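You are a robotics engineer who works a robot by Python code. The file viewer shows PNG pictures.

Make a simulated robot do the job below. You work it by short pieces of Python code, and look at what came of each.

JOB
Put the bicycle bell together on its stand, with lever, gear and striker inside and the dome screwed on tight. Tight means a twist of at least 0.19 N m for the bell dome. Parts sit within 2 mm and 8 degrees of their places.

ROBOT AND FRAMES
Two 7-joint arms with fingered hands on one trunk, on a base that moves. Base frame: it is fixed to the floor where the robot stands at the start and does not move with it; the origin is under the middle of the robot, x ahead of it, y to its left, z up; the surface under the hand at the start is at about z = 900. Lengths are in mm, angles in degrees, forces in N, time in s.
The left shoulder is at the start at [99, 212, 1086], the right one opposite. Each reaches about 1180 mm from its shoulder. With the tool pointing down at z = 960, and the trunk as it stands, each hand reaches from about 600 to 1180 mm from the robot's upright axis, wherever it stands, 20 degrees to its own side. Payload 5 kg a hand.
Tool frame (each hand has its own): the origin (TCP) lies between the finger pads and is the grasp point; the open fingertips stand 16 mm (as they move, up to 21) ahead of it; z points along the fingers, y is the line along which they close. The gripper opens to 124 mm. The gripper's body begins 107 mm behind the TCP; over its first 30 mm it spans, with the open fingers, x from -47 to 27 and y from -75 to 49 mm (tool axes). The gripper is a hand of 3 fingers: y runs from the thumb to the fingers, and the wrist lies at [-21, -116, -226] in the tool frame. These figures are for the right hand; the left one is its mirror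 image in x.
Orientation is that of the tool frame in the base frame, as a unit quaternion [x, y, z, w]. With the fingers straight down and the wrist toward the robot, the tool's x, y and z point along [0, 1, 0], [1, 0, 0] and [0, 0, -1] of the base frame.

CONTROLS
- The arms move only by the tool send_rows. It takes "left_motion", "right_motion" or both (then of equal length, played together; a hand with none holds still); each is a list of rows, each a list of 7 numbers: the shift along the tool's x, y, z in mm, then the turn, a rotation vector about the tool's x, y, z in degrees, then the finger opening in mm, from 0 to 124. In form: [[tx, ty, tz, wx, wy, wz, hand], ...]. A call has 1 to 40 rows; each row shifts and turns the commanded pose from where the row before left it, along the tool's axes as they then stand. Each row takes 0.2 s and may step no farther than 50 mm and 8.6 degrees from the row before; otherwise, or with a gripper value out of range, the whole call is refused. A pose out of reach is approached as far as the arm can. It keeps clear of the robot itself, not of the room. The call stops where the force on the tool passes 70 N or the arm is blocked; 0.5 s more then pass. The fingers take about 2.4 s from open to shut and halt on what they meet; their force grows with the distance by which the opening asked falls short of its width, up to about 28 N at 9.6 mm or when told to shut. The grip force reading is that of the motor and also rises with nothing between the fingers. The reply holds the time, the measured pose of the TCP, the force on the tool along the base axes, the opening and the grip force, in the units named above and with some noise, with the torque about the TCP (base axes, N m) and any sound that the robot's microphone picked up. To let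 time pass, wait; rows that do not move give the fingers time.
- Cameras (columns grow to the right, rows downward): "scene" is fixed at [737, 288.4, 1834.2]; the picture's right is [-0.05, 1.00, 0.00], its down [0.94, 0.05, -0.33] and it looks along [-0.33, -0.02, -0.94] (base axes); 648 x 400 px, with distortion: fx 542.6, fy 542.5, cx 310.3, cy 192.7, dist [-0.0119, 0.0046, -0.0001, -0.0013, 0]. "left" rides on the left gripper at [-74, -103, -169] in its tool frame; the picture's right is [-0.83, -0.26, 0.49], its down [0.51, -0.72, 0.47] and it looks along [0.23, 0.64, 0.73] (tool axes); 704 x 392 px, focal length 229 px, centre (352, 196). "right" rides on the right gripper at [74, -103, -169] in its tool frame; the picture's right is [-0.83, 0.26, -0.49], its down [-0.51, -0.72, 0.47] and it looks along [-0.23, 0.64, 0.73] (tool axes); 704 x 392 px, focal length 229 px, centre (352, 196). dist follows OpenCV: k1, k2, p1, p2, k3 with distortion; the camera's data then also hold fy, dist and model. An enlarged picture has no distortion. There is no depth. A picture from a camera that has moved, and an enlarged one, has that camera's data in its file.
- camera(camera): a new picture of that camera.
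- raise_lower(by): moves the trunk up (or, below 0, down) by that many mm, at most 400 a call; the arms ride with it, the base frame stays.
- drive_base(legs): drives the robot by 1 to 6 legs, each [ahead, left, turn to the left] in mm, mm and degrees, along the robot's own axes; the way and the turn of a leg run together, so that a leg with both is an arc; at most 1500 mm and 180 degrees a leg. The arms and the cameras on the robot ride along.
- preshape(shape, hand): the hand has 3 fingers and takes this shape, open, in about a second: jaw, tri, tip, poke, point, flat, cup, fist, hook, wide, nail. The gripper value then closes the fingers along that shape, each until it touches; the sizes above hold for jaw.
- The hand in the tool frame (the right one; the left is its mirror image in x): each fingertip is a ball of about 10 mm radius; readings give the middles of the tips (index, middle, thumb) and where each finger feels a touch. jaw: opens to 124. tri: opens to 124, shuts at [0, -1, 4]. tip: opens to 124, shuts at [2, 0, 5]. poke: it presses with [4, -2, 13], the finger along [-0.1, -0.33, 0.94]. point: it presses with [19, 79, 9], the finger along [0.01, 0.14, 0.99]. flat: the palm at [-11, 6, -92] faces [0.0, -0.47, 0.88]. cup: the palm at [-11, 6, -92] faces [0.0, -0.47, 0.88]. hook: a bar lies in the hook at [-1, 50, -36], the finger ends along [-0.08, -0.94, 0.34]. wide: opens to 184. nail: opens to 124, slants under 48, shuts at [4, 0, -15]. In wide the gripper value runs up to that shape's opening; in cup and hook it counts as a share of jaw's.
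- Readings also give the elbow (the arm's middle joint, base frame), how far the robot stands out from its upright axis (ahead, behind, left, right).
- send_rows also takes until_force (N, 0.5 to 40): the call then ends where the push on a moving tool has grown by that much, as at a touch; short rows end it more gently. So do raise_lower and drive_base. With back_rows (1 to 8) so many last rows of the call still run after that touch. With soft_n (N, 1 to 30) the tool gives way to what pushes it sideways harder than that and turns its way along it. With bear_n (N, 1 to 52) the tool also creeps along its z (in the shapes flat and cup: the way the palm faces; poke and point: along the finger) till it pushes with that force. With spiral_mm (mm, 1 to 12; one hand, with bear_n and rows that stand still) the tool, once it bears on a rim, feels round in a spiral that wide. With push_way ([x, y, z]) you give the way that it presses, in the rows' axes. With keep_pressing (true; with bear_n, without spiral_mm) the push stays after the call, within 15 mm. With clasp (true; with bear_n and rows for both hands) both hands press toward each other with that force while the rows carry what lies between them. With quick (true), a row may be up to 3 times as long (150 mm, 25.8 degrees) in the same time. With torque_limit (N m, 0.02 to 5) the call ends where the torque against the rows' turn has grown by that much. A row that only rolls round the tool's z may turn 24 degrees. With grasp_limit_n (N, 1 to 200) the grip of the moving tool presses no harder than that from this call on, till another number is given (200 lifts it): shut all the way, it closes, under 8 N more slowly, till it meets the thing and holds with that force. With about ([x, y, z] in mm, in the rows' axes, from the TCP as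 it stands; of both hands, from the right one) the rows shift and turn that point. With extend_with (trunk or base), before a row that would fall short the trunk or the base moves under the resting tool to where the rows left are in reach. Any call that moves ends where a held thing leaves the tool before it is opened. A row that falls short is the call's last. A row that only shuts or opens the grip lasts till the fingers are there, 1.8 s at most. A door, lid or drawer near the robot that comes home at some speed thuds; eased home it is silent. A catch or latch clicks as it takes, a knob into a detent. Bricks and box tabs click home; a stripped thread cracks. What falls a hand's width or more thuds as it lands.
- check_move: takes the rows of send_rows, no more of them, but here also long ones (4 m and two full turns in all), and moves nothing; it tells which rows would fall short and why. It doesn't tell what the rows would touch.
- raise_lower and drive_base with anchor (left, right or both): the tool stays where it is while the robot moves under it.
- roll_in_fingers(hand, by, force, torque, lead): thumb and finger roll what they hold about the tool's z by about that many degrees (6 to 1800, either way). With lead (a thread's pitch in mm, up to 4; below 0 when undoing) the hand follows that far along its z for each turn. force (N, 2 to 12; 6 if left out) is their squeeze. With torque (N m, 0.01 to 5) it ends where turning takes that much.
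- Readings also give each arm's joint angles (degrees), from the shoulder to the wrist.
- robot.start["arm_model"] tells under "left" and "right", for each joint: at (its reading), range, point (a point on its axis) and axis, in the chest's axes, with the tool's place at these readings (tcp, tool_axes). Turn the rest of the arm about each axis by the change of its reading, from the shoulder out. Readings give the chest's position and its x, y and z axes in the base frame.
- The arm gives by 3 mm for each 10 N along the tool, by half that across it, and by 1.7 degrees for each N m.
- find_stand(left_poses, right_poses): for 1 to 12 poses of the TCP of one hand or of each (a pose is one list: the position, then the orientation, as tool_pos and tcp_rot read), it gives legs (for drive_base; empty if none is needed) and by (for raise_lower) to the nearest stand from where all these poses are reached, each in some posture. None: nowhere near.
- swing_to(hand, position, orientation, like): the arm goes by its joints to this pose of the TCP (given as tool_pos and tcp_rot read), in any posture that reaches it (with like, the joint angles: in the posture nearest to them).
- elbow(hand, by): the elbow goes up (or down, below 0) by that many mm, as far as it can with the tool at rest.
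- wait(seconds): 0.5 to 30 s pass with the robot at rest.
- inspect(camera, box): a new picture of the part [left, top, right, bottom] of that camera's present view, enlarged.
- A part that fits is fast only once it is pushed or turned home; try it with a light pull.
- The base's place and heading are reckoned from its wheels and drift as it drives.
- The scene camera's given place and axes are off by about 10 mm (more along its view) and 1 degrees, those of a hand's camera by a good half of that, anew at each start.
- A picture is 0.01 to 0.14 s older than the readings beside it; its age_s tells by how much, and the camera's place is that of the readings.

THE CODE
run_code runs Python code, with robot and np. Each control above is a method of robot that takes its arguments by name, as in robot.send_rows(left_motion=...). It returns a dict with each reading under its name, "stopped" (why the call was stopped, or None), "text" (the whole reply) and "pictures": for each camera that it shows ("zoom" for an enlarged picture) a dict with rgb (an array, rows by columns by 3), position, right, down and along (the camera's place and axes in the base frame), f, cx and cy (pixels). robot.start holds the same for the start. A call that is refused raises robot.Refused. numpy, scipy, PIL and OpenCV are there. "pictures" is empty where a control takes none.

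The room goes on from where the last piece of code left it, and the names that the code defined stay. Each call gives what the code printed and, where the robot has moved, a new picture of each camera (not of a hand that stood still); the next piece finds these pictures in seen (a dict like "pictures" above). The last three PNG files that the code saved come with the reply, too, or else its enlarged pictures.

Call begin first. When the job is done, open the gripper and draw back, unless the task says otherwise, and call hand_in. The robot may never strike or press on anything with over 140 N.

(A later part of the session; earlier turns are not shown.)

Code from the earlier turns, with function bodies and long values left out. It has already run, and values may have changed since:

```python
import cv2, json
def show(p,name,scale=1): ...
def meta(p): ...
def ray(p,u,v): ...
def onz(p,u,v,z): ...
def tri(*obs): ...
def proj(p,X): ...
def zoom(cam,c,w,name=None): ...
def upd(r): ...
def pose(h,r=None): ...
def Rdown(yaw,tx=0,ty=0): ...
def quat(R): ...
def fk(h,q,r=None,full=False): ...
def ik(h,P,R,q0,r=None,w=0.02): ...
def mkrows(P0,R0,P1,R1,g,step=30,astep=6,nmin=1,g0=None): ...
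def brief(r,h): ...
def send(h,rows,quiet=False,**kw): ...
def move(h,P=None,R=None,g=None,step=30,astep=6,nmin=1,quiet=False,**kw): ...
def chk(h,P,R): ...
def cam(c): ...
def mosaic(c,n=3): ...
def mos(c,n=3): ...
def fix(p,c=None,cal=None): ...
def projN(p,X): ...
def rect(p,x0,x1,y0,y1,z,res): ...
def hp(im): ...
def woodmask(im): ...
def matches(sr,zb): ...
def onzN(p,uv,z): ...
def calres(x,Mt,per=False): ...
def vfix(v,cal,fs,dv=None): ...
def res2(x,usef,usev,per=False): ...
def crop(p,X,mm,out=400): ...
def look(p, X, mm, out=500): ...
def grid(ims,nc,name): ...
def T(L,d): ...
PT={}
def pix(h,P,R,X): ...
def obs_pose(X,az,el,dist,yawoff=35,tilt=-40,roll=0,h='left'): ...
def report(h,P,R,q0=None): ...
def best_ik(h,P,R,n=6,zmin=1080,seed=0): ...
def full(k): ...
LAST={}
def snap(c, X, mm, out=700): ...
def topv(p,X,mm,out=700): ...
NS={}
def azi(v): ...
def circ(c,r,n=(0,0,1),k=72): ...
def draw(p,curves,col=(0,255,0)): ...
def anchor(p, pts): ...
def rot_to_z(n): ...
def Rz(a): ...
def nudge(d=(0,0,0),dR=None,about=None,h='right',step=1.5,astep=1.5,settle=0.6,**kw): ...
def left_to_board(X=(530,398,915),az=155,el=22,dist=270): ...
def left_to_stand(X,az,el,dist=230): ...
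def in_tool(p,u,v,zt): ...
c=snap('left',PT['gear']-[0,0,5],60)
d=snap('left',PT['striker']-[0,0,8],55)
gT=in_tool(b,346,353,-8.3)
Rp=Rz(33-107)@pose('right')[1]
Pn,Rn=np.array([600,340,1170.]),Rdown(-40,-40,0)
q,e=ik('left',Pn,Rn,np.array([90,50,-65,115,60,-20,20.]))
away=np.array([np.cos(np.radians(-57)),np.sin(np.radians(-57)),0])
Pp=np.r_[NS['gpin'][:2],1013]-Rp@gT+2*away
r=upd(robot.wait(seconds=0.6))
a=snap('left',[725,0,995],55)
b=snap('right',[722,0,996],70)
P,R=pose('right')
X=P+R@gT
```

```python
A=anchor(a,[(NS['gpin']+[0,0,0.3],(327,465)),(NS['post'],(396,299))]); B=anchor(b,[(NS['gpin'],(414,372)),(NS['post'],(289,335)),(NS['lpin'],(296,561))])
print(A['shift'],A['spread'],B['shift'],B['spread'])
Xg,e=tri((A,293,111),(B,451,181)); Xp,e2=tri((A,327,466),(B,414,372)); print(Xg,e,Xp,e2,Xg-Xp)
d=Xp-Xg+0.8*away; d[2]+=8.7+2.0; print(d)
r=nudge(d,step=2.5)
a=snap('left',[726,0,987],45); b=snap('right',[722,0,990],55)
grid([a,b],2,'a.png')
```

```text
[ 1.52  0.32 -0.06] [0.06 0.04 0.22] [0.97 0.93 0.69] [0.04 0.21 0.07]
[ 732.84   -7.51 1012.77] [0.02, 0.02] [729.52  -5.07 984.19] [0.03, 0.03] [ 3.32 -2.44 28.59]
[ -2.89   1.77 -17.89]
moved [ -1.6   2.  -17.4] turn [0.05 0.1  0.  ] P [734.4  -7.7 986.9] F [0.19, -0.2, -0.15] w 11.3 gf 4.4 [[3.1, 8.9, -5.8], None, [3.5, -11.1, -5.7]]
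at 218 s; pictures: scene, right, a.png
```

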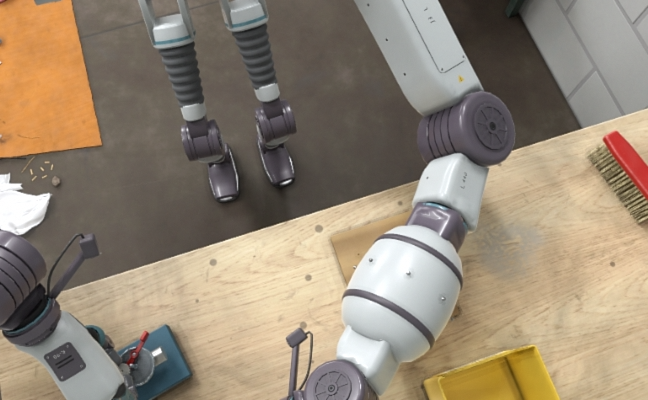

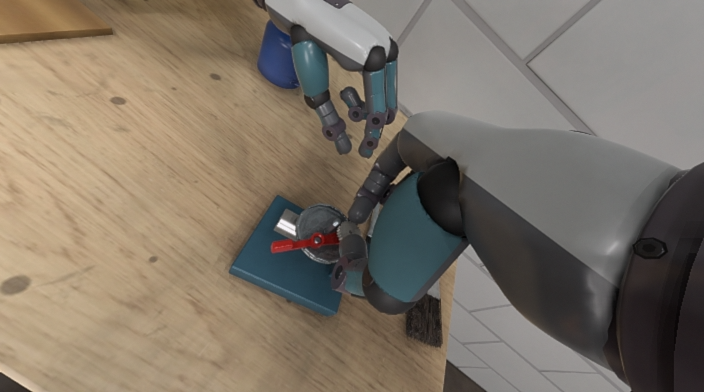

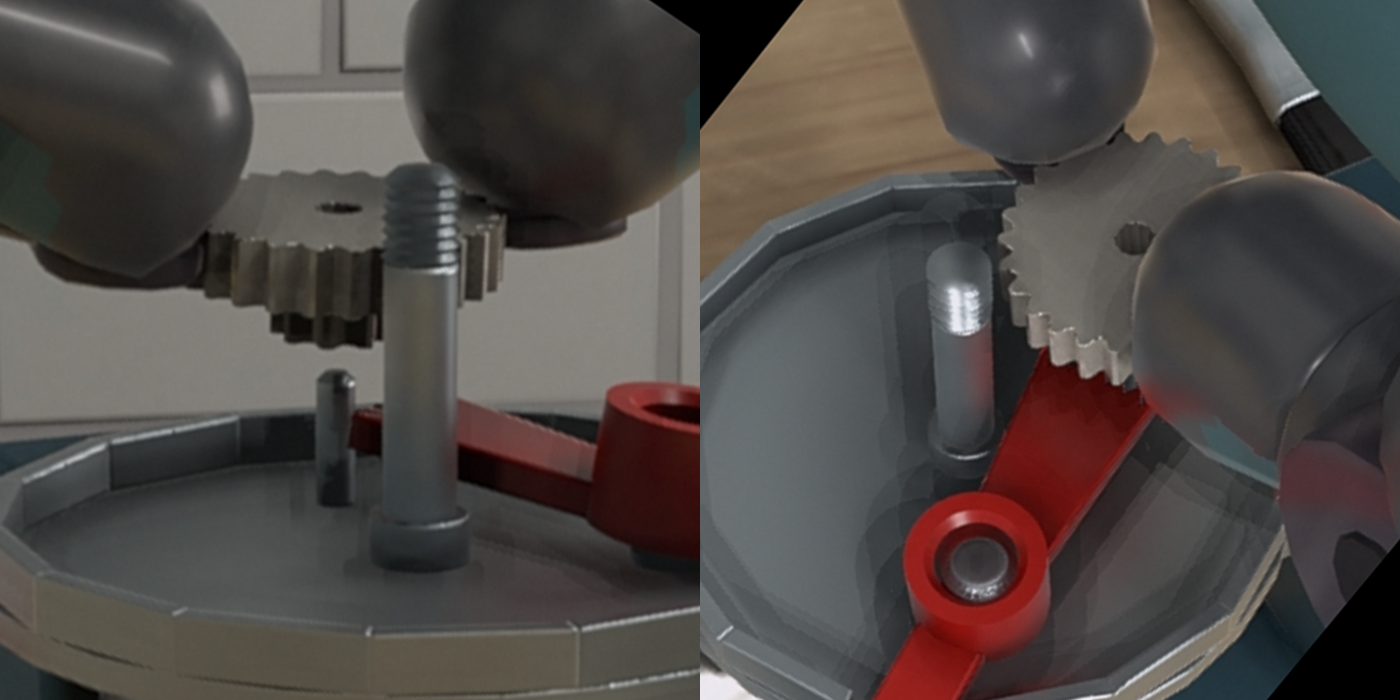

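```python
A=anchor(a,[(NS['gpin']+[0,0,0.3],(335,370)),(NS['post'],(421,165))]); B=anchor(b,[(NS['post'],(258,262)),(NS['lpin'],(277,563))])
print(A['shift'],A['spread'],B['shift'],B['spread'])
Xg,e=tri((A,338,208),(B,434,238)); print(Xg,e,Xg-Xp)
d=Xp-Xg; d[2]=-1.2
r=nudge(d,step=0.6)
a=snap('left',[726,0,987],45); b=snap('right',[722,0,990],55)
grid([a,b],2,'a.png')
```

```text
[ 1.42  0.3  -0.08] [0.09 0.05 0.23] [-0.21  0.02 -0.14] [0.03 0.02 0.03]
[729.55  -5.73 995.04] [0.06, 0.06] [ 0.03 -0.66 10.86]
moved [ 0.7 -0.7  0. ] turn [0. 0. 0.] P [735.1  -8.4 986.9] F [-0.13, -0.05, 0.04] w 11.3 gf 5.7 [[2.6, 9.0, -6.4], None, [4.4, -11.1, -5.6]]
at 219 s; pictures: scene, a.png
```

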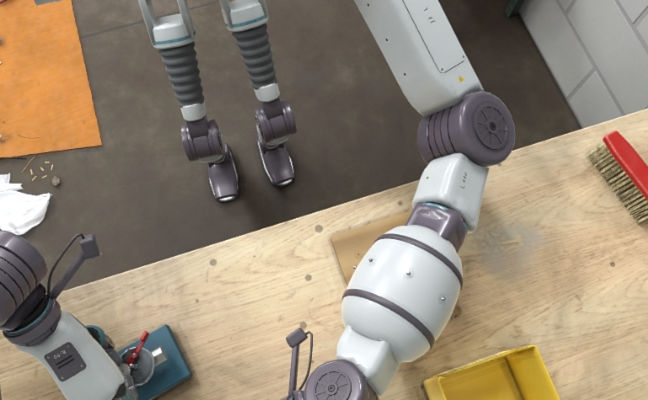

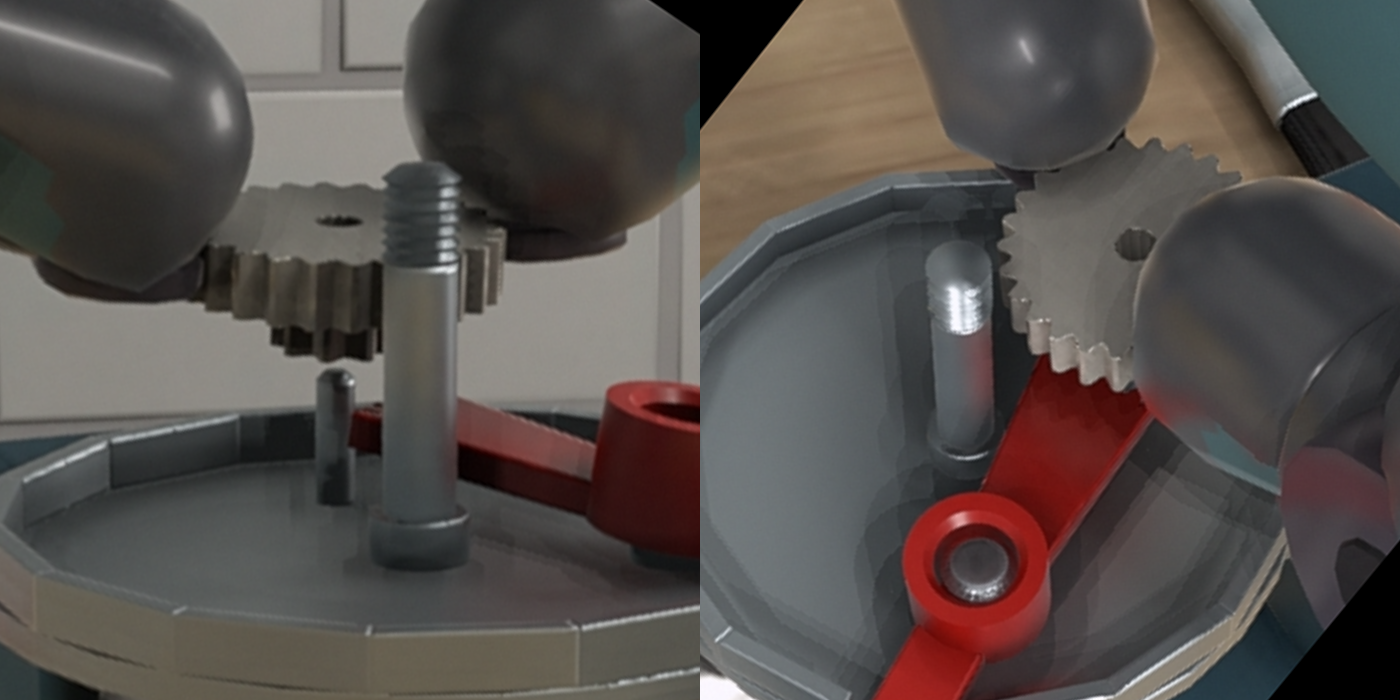

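```python
P,R=pose('right'); Xb=P+R@gT-[0,0,8.7]
r=nudge((0,0.5,0.8),rot_to_z([-0.032,0.051,1]),about=Xb,step=0.6,astep=0.8)
a=snap('left',[726,0,987],45); b=snap('right',[722,0,990],55)
grid([a,b],2,'a.png')
```

```text
moved [-2.01  1.52  0.87] turn [2.67 1.81 0.01] P [733.1  -6.9 987.5] F [0.17, -0.22, 0.25] w 11.3 gf 4.5 [[2.6, 10.1, -6.1], None, [4.0, -11.4, -6.8]]
at 221 s; pictures: scene, right, a.png
```

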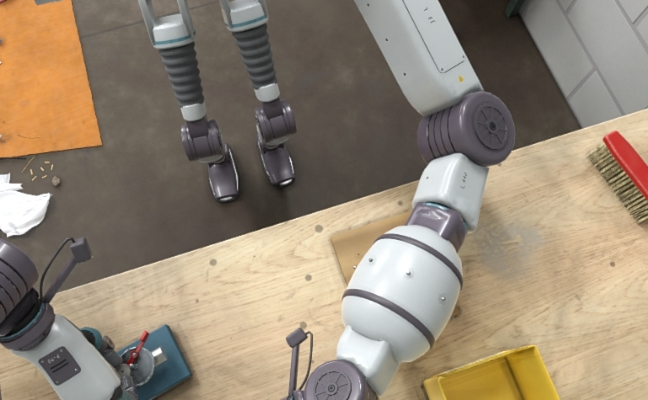

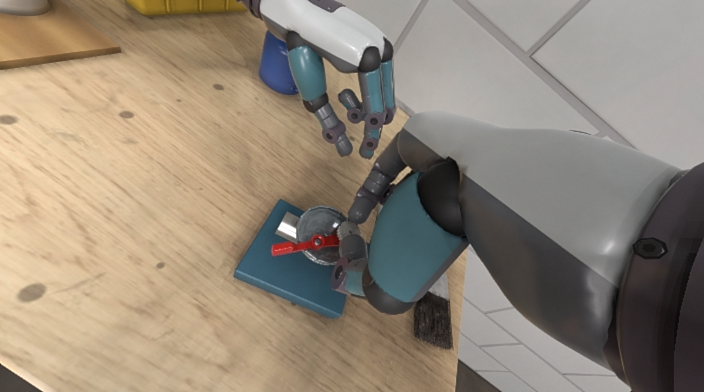

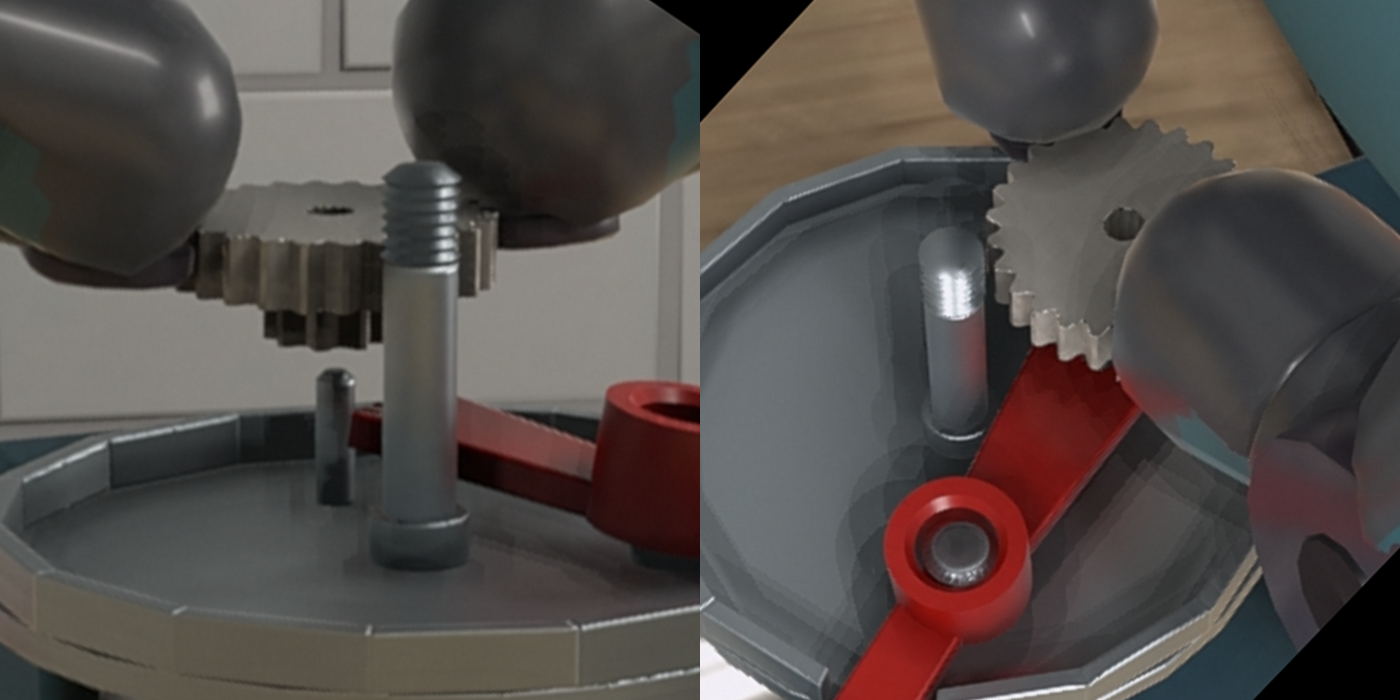

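```python
def track(ref,new,uv,w=30,sr=70):
    g0=cv2.GaussianBlur(ref['rgb'].astype(np.float32),(0,0),1); g1=cv2.GaussianBlur(new['rgb'].astype(np.float32),(0,0),1)
    u,v=int(uv[0]),int(uv[1]); wx,wy=(w,w) if np.isscalar(w) else w
    x0,y0=max(0,u-wx-sr),max(0,v-wy-sr)
    c=cv2.matchTemplate(g1[y0:v+wy+sr,x0:u+wx+sr],g0[v-wy:v+wy,u-wx:u+wx],cv2.TM_CCOEFF_NORMED)
    j,i=np.unravel_index(c.argmax(),c.shape); di=dj=0
    if 0<i<c.shape[1]-1 and 0<j<c.shape[0]-1:
        di=(c[j,i-1]-c[j,i+1])/(2*(c[j,i-1]-2*c[j,i]+c[j,i+1])); dj=(c[j-1,i]-c[j+1,i])/(2*(c[j-1,i]-2*c[j,i]+c[j+1,i]))
    if c.max()<0.8: print('weak match',uv,c.max())
    return (uv[0]+x0+i+di-(u-wx),uv[1]+y0+j+dj-(v-wy))
ra,rb=a,b
def gear_off(a,b):
    A=anchor(a,[(NS['gpin']+[0,0,0.3],track(ra,a,(335,440),(28,45))-np.array([0,70]))]); 
    B=anchor(b,[(NS['lpin'],track(rb,b,(259,547),60))])
    Xg,e=tri((A,*track(ra,a,(330,210),(40,16))),(B,*track(rb,b,(424,224),26))); return Xg-Xp,e
print(gear_off(a,b))
for i in range(5):
    o,e=gear_off(a,b); print('offset',o,e)
    if np.linalg.norm(o[:2])<0.18 and o[2]<9.9: break
    d=-o; d[2]=max(-(o[2]-9.5),-0.8)
    r=nudge(d,step=0.6)
    a=snap('left',[726,0,987],45); b=snap('right',[722,0,990],55)
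print(gear_off(a,b))
grid([a,b],2,'a.png')
```

```text
(array([ 0.32, -0.02, 11.06]), [0.04, 0.04])
offset [ 0.32 -0.02 11.06] [0.04, 0.04]
moved [ 0.3  0.7 -2.1] turn [0. 0. 0.] P [733.4  -6.2 985.4] F [-0.08, -0.15, 0.21] w 11.0 gf 5.0 [[3.6, 9.1, -5.0], None, [2.2, -10.1, -6.1]]
offset [0.74 0.39 9.96] [0.03, 0.03]
moved [-0.9 -1.1  1.7] turn [0.16 0.05 0.  ] P [732.5  -7.3 987.1] F [-0.04, 0.07, -0.12] w 11.0 gf 4.9 [[3.0, 9.1, -5.0], None, [1.9, -10.0, -6.0]]
offset [-0.27  0.45  9.91] [0.05, 0.05]
moved [-0.5 -1.3 -1.3] turn [0. 0. 0.] P [732.   -8.6 985.8] F [-0.09, -0.47, 0.43] w 11.0 gf 5.2 [[2.6, 8.9, -5.3], None, [2.2, -9.7, -6.0]]
offset [-0.1  -0.74  8.89] [0.05, 0.05]
moved [0.5 1.  0.8] turn [0. 0. 0.] P [732.5  -7.6 986.6] F [-0.07, -0.08, -0.04] w 11.0 gf 4.9 [[2.9, 9.0, -5.1], None, [1.5, -10.4, -5.7]]
offset [-0.23  0.4   9.91] [0.02, 0.02]
moved [0.  0.1 0. ] turn [0. 0. 0.] P [732.5  -7.5 986.6] F [0.03, -0.09, -0.18] w 11.0 gf 4.8 [[2.9, 10.4, -5.0], None, [1.6, -10.1, -6.4]]
(array([-0.23,  0.37,  9.91]), [0.0, 0.0])
at 227 s; pictures: scene, a.png
```

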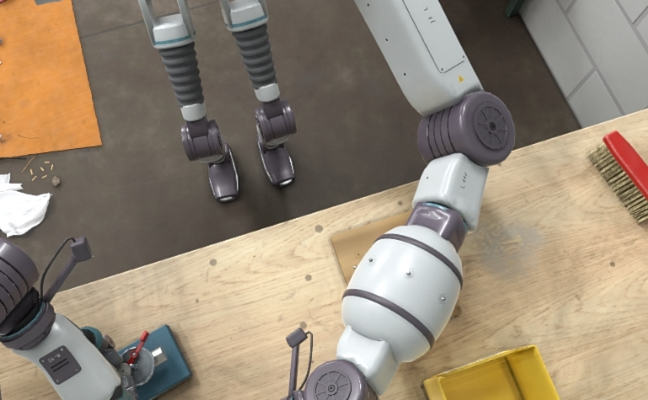

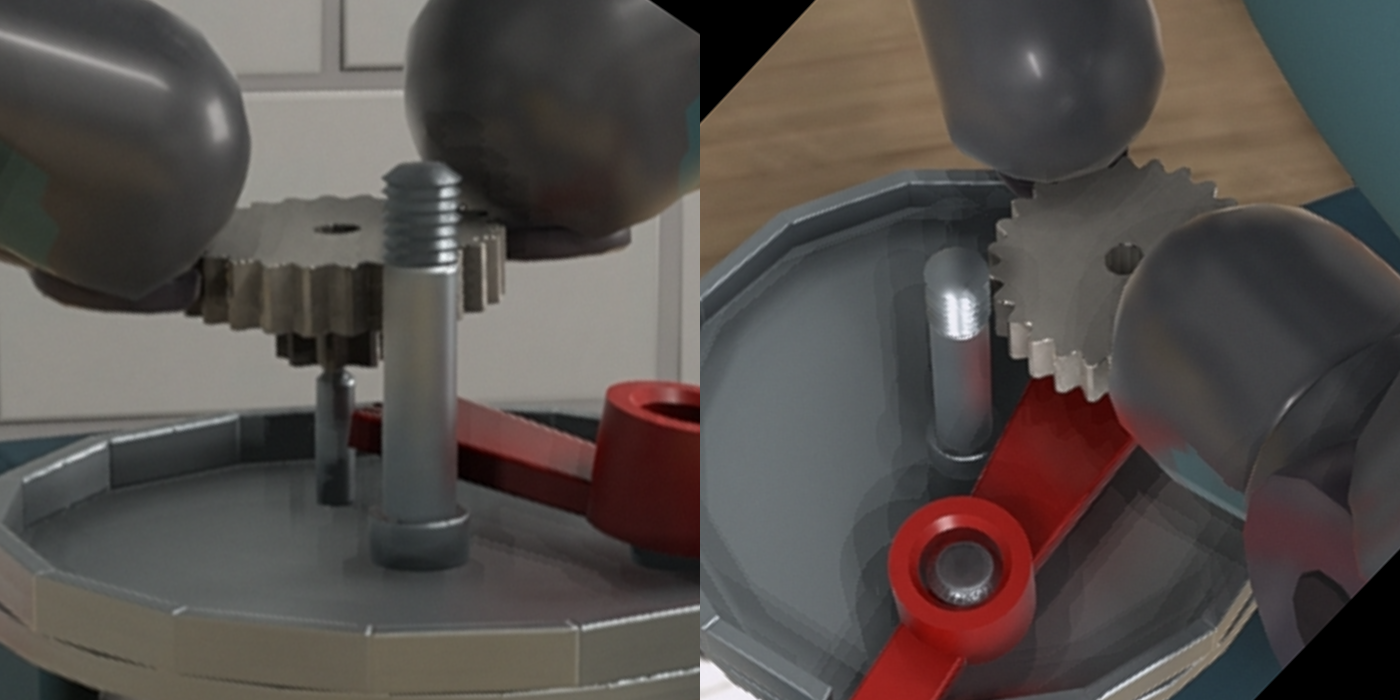

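```python
for i in range(4):
    r=nudge((0,0,-0.8),step=0.4)
    a=snap('left',[726,0,987],45); b=snap('right',[722,0,990],55); o,e=gear_off(a,b); print('offset',o,e)
    if abs(r['right_mean force'][2])>1.2 or np.linalg.norm(o[:2])>0.9: break
grid([a,b],2,'a.png')
```

```text
moved [ 0.1  0.3 -1.7] turn [0. 0. 0.] P [732.6  -7.2 984.9] F [-0.42, -0.22, 0.03] w 11.0 gf 4.5 [[2.8, 8.5, -4.6], None, [2.3, -9.5, -6.5]]
offset [-0.22  0.33  8.89] [0.01, 0.01]
moved [-0.5  0.5 -0.2] turn [0. 0. 0.] P [732.1  -6.7 984.7] F [0.41, 0.04, 0.42] w 11.1 gf 4.9 [[3.8, 8.6, -5.8], None, [1.6, -10.9, -5.6]]
offset [-0.71  0.53  8.14] [0.02, 0.02]
moved [ 0.6 -1.1 -4.3] turn [-0.1   0.05  0.  ] P [732.7  -7.8 980.4] F [1.04, 0.36, 1.68] w 10.8 gf 4.9 [[2.8, 9.7, -6.0], None, [2.1, -11.1, -6.1]]
weak match (335, 440) 0.5385606
weak match (330, 210) 0.48968863
weak match (424, 224) 0.5037882
offset [ 0.84  3.46 19.84] [0.79, 0.79]
at 231 s; pictures: scene, right, left, a.png
```

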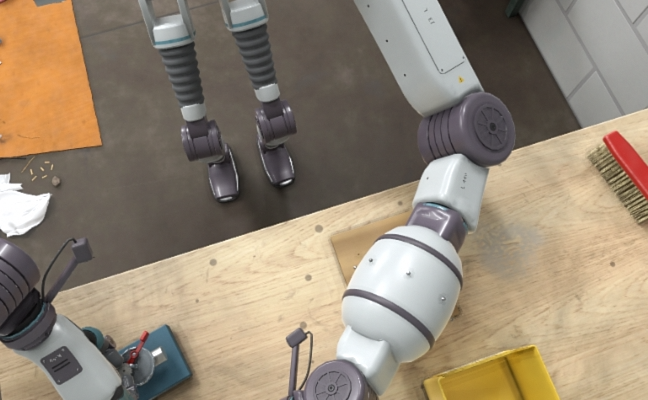

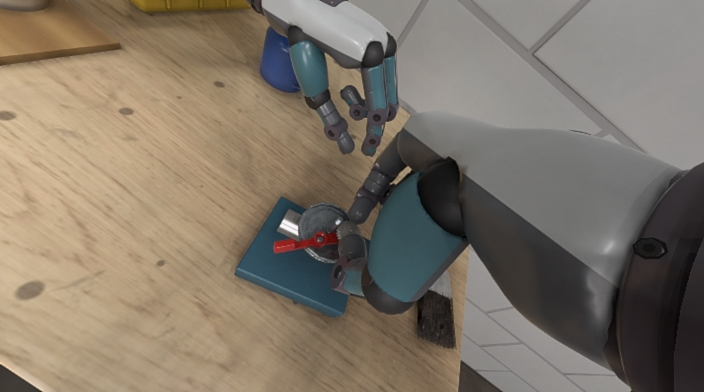

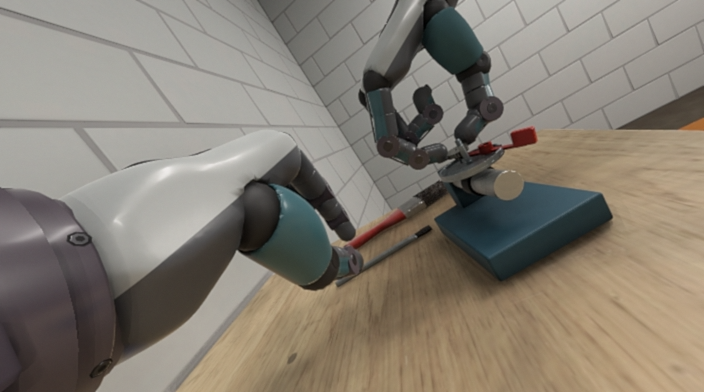

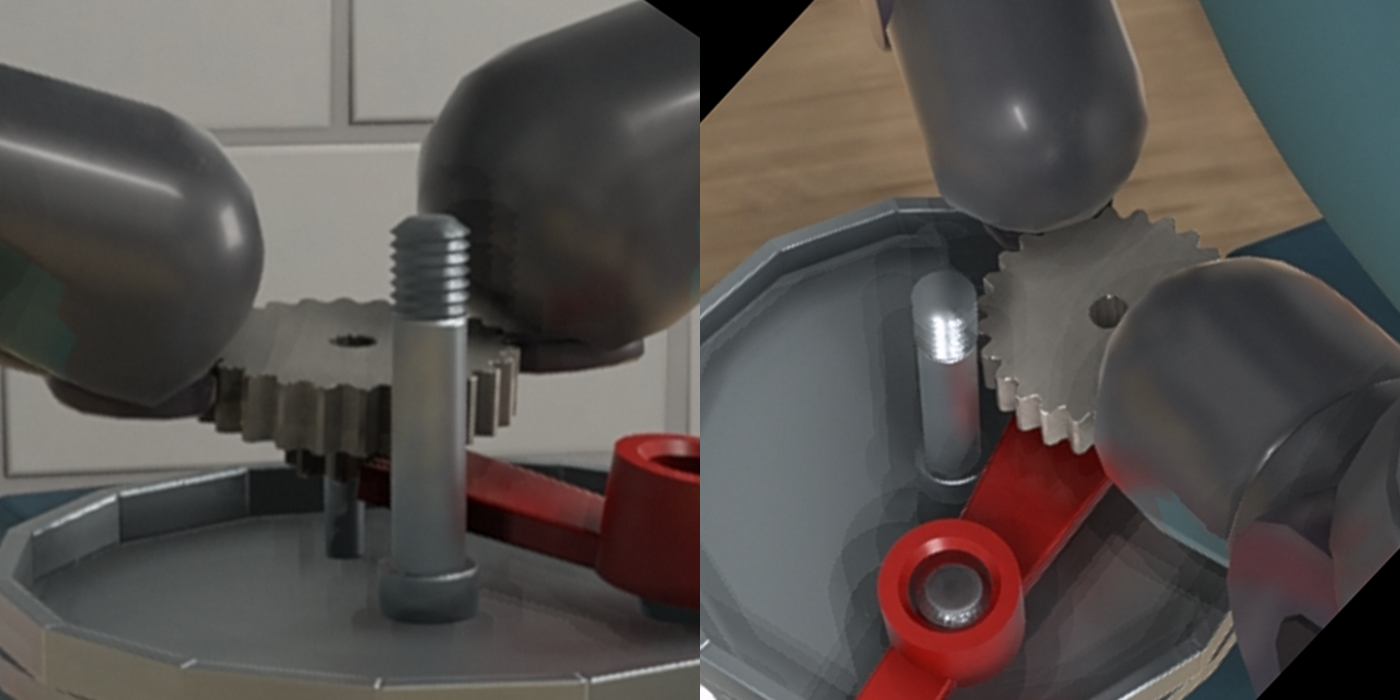

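```python
def gear_off2(a,b,ga=None,gb=None):
    A=anchor(a,[(NS['post'],track(ra,a,(421,205),(36,45),130)-np.array([0,41]))]); 
    B=anchor(b,[(NS['lpin'],track(rb,b,(259,547),60,120))])
    Xg,e=tri((A,*(ga or track(ra,a,(330,210),(40,16),220))),(B,*(gb or track(rb,b,(424,224),26,160)))); return Xg-Xp,e
o0,_=gear_off2(ra,rb,(330,210),(424,224)); corr=np.array([0.32,-0.02,11.06])-o0; print(corr)
o,e=gear_off2(a,b,(353,341),(408,311)); o=o+corr; print(o,e)
r=nudge(np.r_[-o[:2],-0.5],step=0.4)
a=snap('left',[726,0,987],45); b=snap('right',[722,0,990],55)
grid([a,b],2,'a.png')
```

```text
[-0.26 -0.04  0.49]
[-0.63  0.46  6.04] [0.23, 0.23]
moved [0.  0.7 2.5] turn [ 0.05 -0.16 -0.01] P [732.7  -7.1 982.9] F [-1.08, -0.28, 0.17] w 10.9 gf 4.5 [[3.9, 8.8, -4.8], None, [3.3, -11.6, -6.3]]
at 232 s; pictures: scene, left, a.png
```

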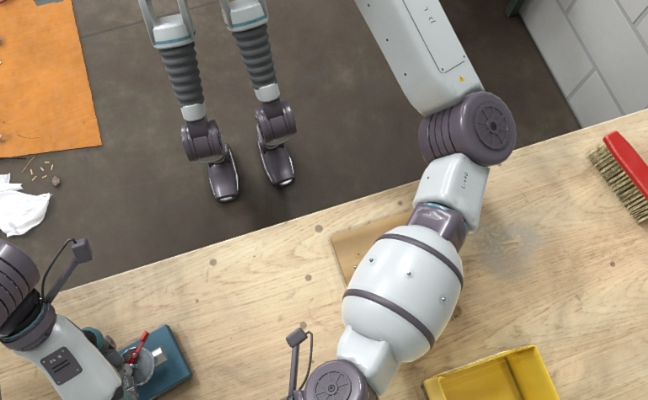

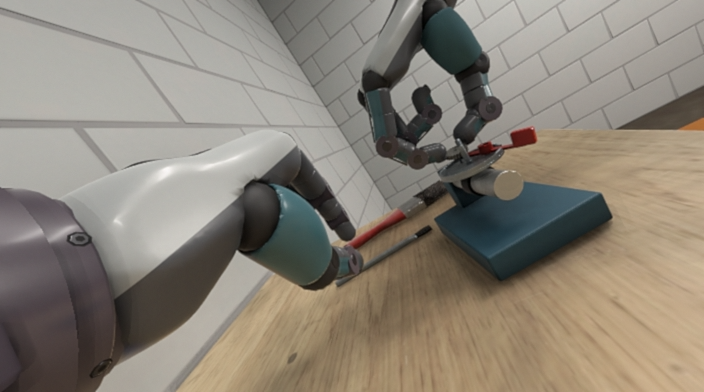

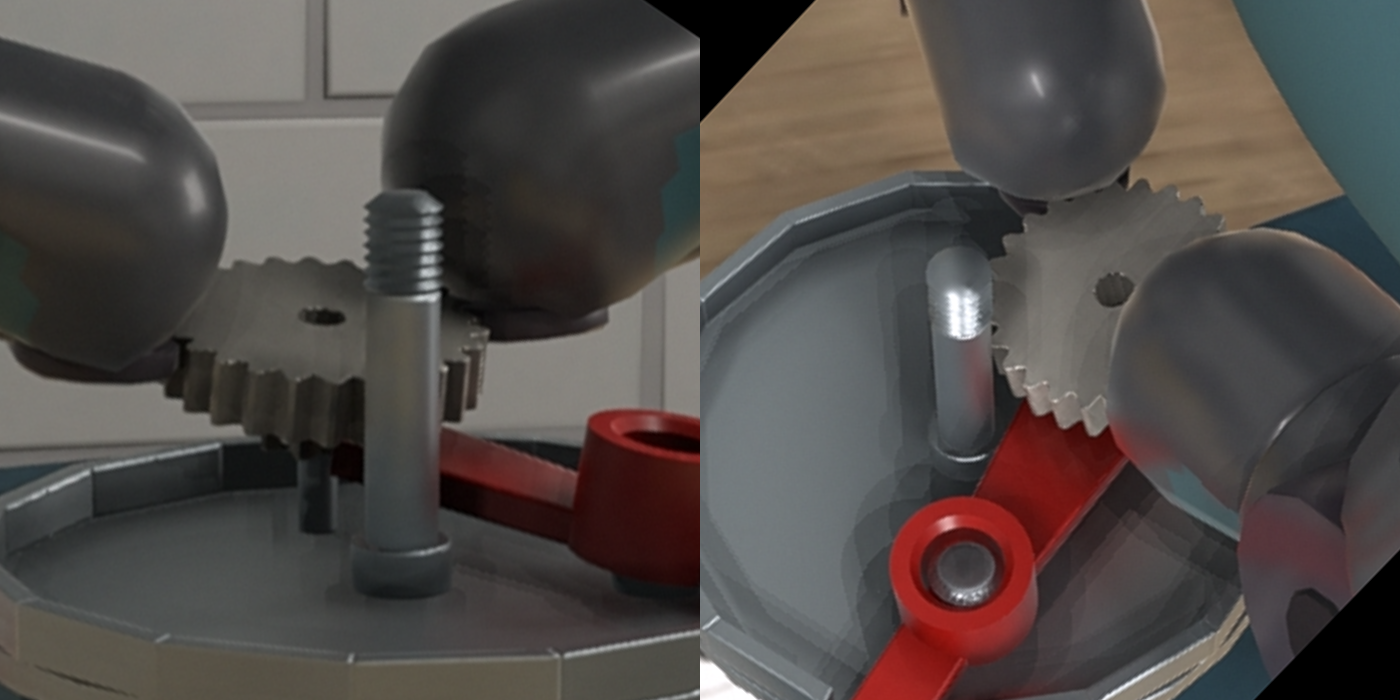

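```python
o,e=gear_off2(a,b,(322,316),(414,290)); o=o+corr; print(o,e)
a2=snap('left',[728,-4,986],30); b2=snap('right',[728,-4,989],36)
def boost(p,g=0.6): 
    q=dict(p); q['rgb']=(255*np.clip((p['rgb']/255.)/np.percentile(p['rgb']/255.,99),0,1)**g).astype(np.uint8); return q
grid([boost(a2,0.8),boost(b2,0.8)],2,'a.png')
```

```text
[-0.56  1.15  6.13] [0.09, 0.09]
at 232 s; pictures: a.png
```

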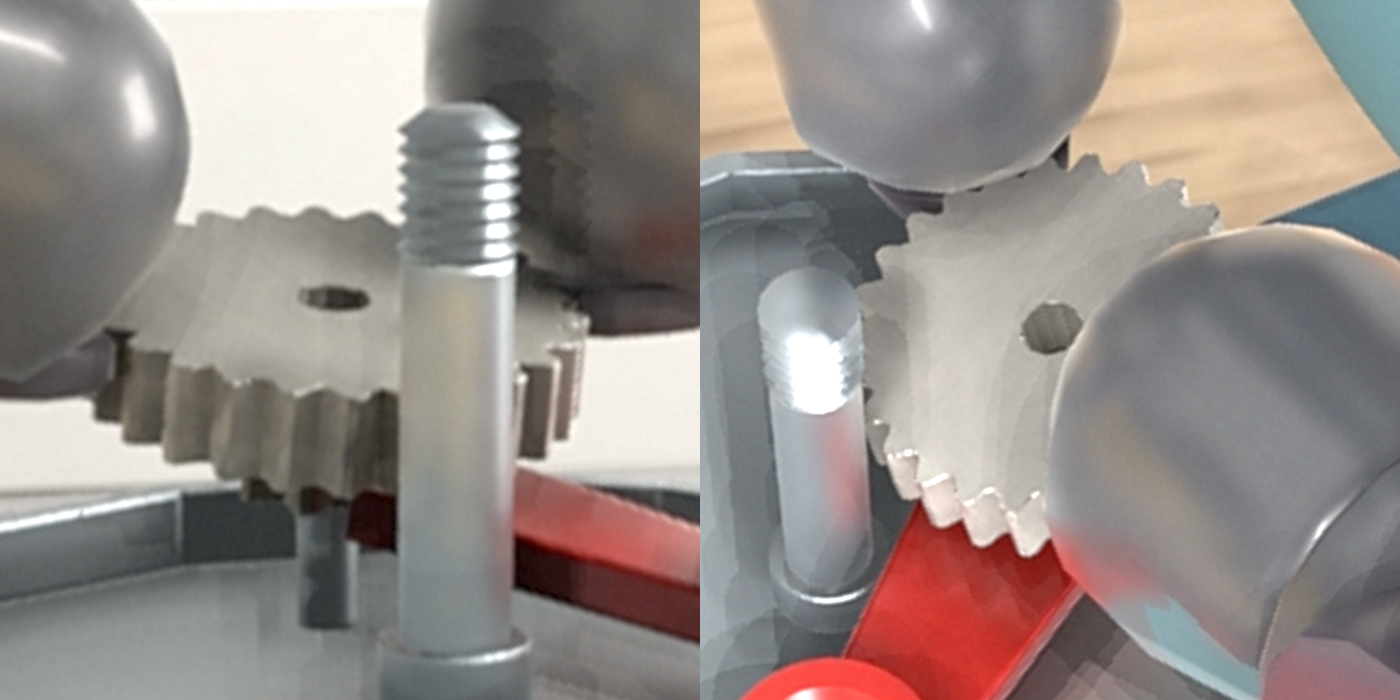

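```python
r=nudge((0.0,-1.2,-0.3),step=0.3)
a=snap('left',[726,0,987],45); b=snap('right',[722,0,990],55)
grid([boost(a,0.9),boost(b,0.9)],2,'a.png')
```

```text
moved [ 2.  -0.8 -0.3] turn [0. 0. 0.] P [734.7  -7.9 982.6] F [0.2, 0.41, -0.01] w 10.9 gf 4.6 [[5.2, 9.8, -5.4], None, [3.9, -10.3, -5.9]]
at 234 s; pictures: scene, a.png
```

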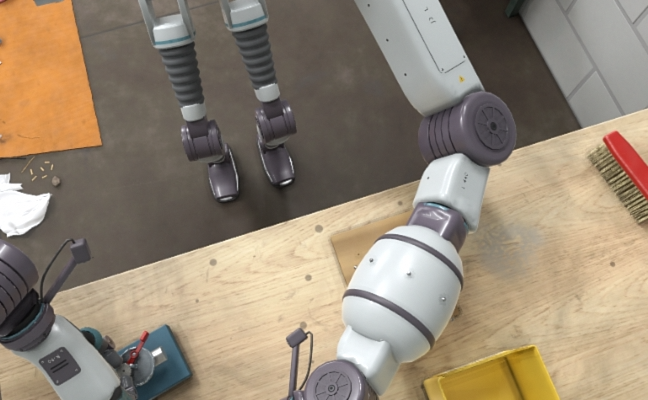

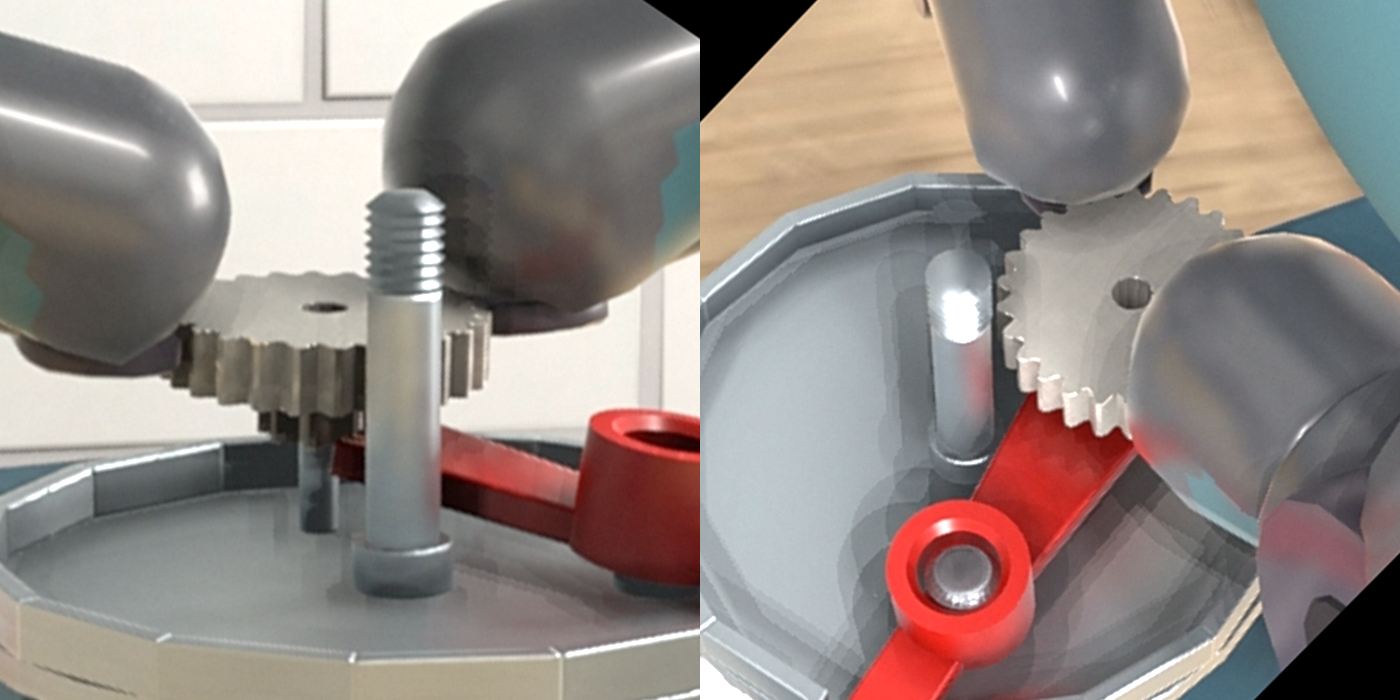

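```python
o,e=gear_off2(a,b,(324,307),(432,293)); print(o+corr,e)
r=nudge((0.1,0.1,-2.5),step=0.4,until_force=3)
a=snap('left',[726,0,985],45); b=snap('right',[722,0,988],55)
grid([boost(a,0.9),boost(b,0.9)],2,'a.png')
```

```text
[-0.32 -0.25  6.41] [0.1, 0.1]
moved [-0.8 -0.9 -3.3] turn [0. 0. 0.] P [733.9  -8.8 979.3] F [-0.03, -0.21, 0.01] w 11.3 gf 4.6 [[4.7, 9.0, -5.3], None, [5.6, -11.5, -7.1]]
at 236 s; pictures: scene, right, a.png
```

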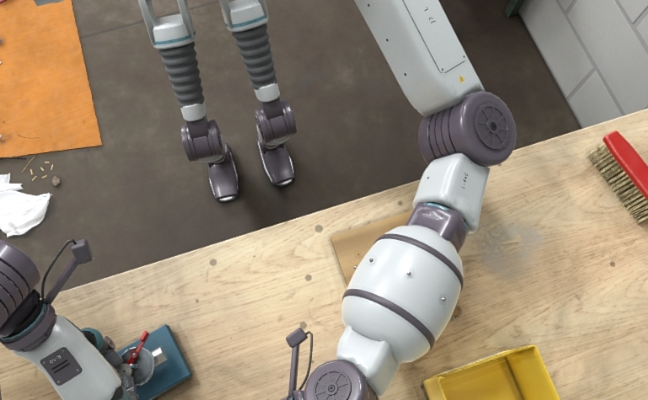

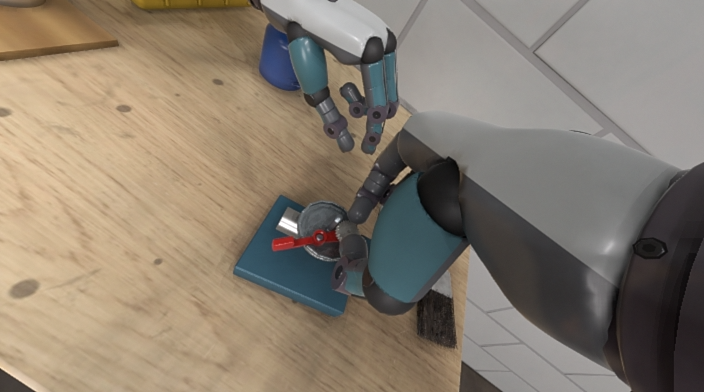

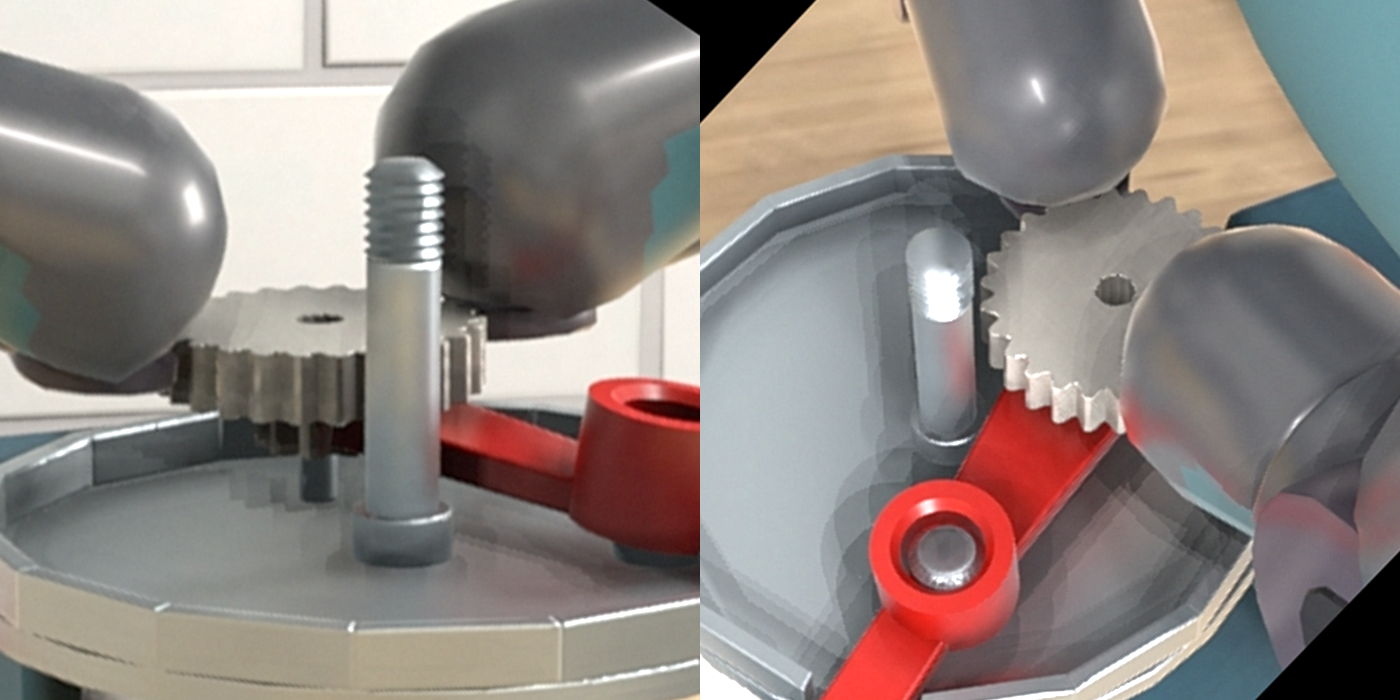

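```python
ims=[]
for i in range(2):
    r=nudge((0,0,-1.6),step=0.4,until_force=3)
    a=snap('left',[720,0,984],50); b=snap('right',[720,0,986],55); ims+=[boost(a,0.9),boost(b,0.9)]
    if r['right_mean force'][2]>1.5: break
grid(ims,2,'a.png')
```

```text
moved [-0.7  1.5 -0.4] turn [0. 0. 0.] P [733.2  -7.3 978.9] F [0.45, 0.11, 0.09] w 11.3 gf 5.1 [[4.9, 8.6, -4.6], None, [6.5, -11.3, -7.1]]
moved [ 0.4 -0.2 -2.5] turn [0. 0. 0.] P [733.6  -7.5 976.4] F [0.18, -0.02, -0.25] w 11.2 gf 5.5 [[5.2, 8.2, -5.9], None, [3.8, -11.3, -7.4]]
at 240 s; pictures: scene, right, a.png
```

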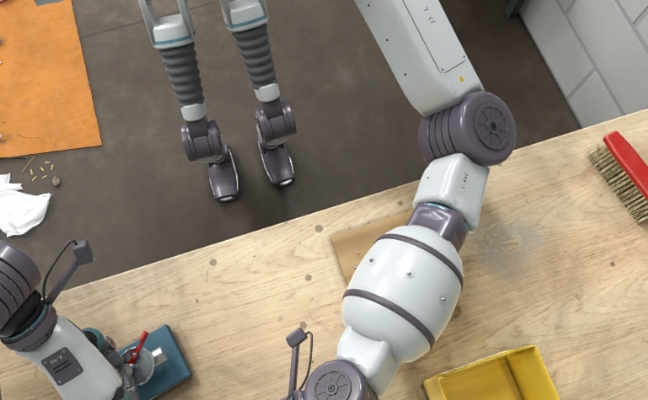

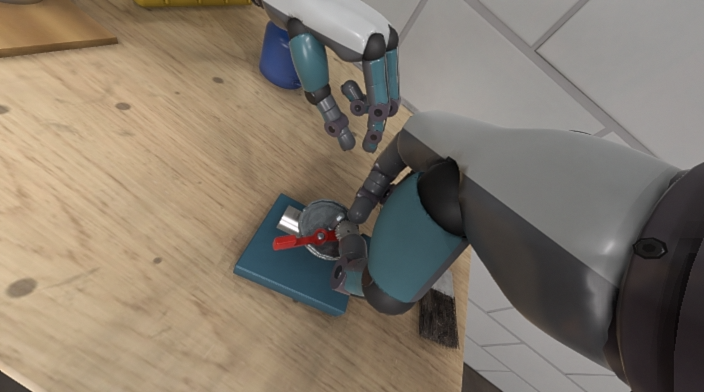

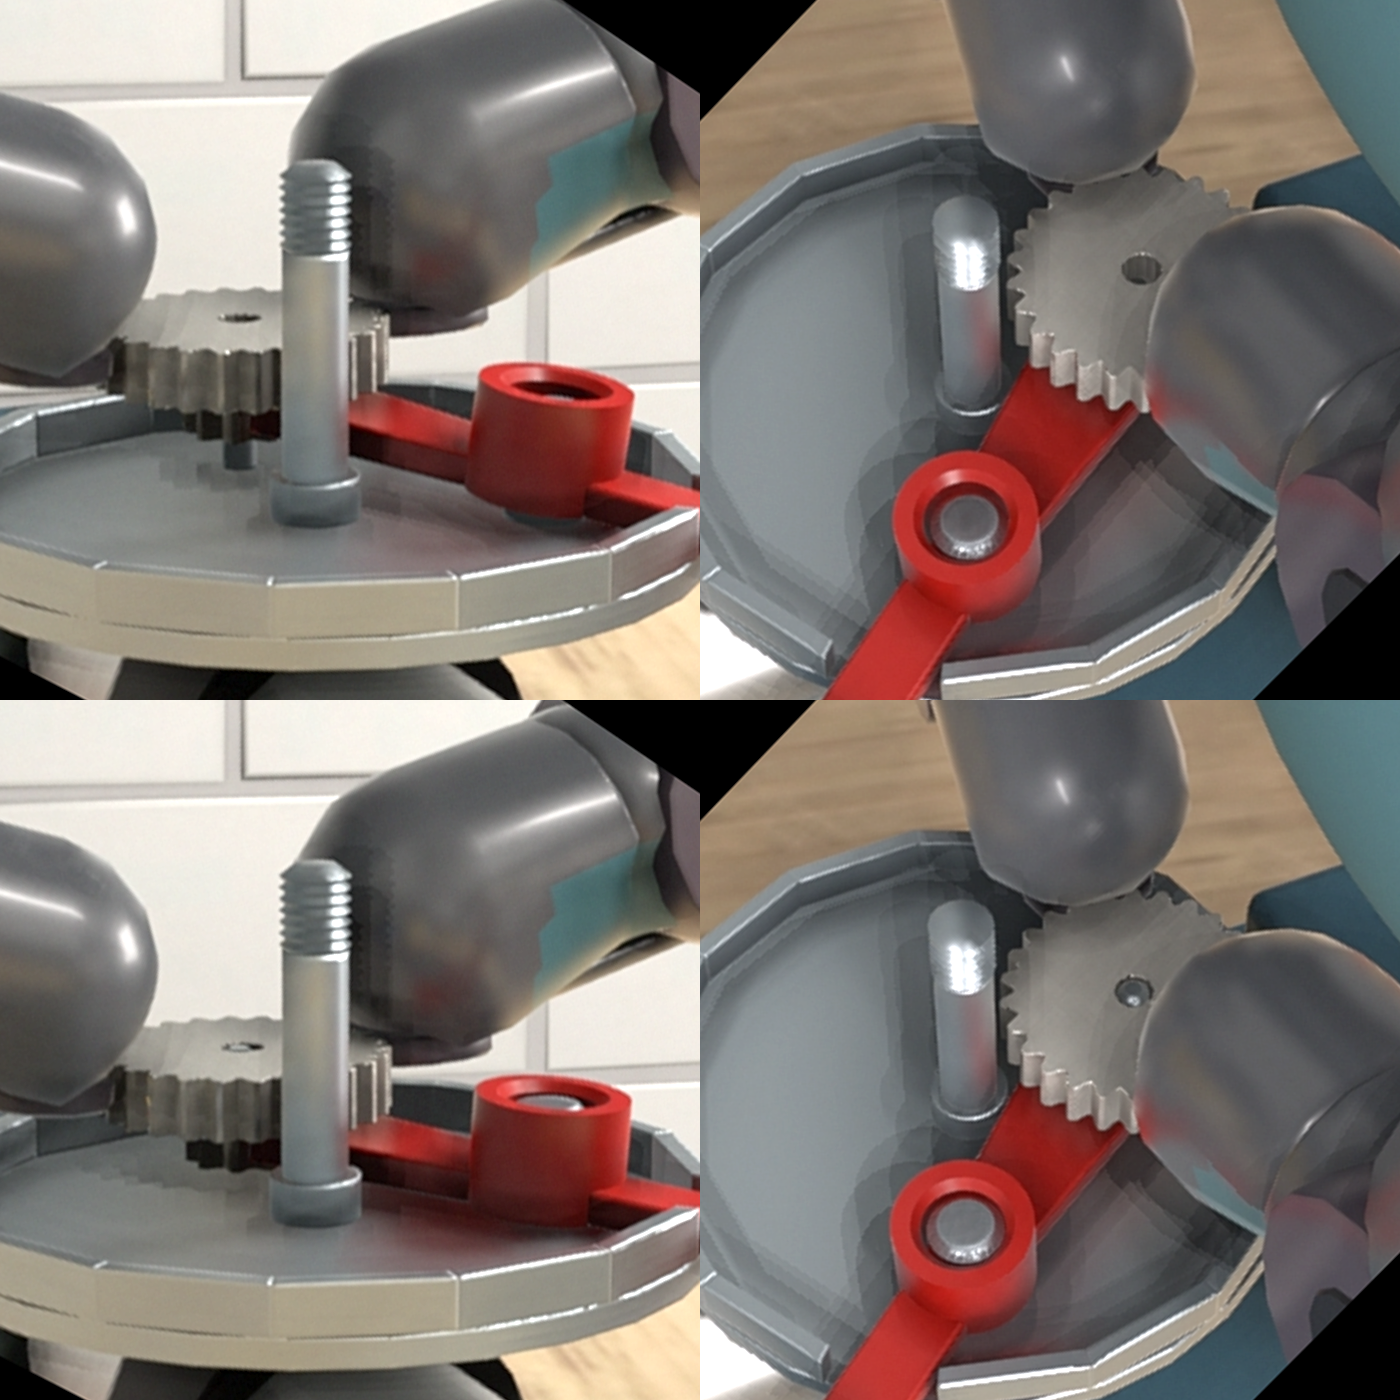

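```python
r=nudge((0,0,-0.7),step=0.35)
r=send('right',[[0,0,0,0,0,0,26]]*3); r=upd(robot.wait(seconds=0.8)); print(r['right_fingertips'])
a=snap('left',[720,0,984],50)
r=nudge((0.5,-0.8,30),step=4,settle=0); r=nudge((0,0,35),step=12)
b=snap('left',[712,0,984],70); c=snap('scene',[714,6,980],80); d=snap('right',[714,4,980],80)
grid([a,b,c,d],2,'a.png')
```

```text
moved [0. 0. 0.] turn [0. 0. 0.] P [733.6  -7.5 976.4] F [0.05, 0.16, 0.02] w 11.2 gf 4.8 [[5.2, 7.6, -5.9], None, [3.3, -11.0, -6.7]]
t=243.2 right P=[733.6  -7.5 976.4] yaw=33.2 z=[0.005, 0.068, -0.998] F=[0.6, 0.1, -0.3] T=[0.0, 0.02, -0.01] w=25.4 gf=0.0 q=[111.1, 68.9, -86.5, 121.5, 60.8, -57.6, 47.7] stop=None
    ['left_mean force: [0.02, 0.03, -0.08]', 'right_mean force: [0.1, -0.09, 0.01]', "right joints allow a turn about the tool's z of: [130.0, -210.0]"]
[[3.7, 23.0, -14.1], [-13.1, -5.0, -56.7], [2.0, -23.5, -17.3]]
moved [ 1.  -2.3 29. ] turn [0. 0. 0.] P [ 734.6   -9.8 1005.4] F None w 25.4 gf 0.1 None
moved [-0.1  0.9 34.7] turn [0. 0. 0.] P [ 734.5   -8.9 1040.1] F [-0.05, -0.16, -0.13] w 25.4 gf 0.1 None
at 248 s; pictures: scene, right, a.png
```

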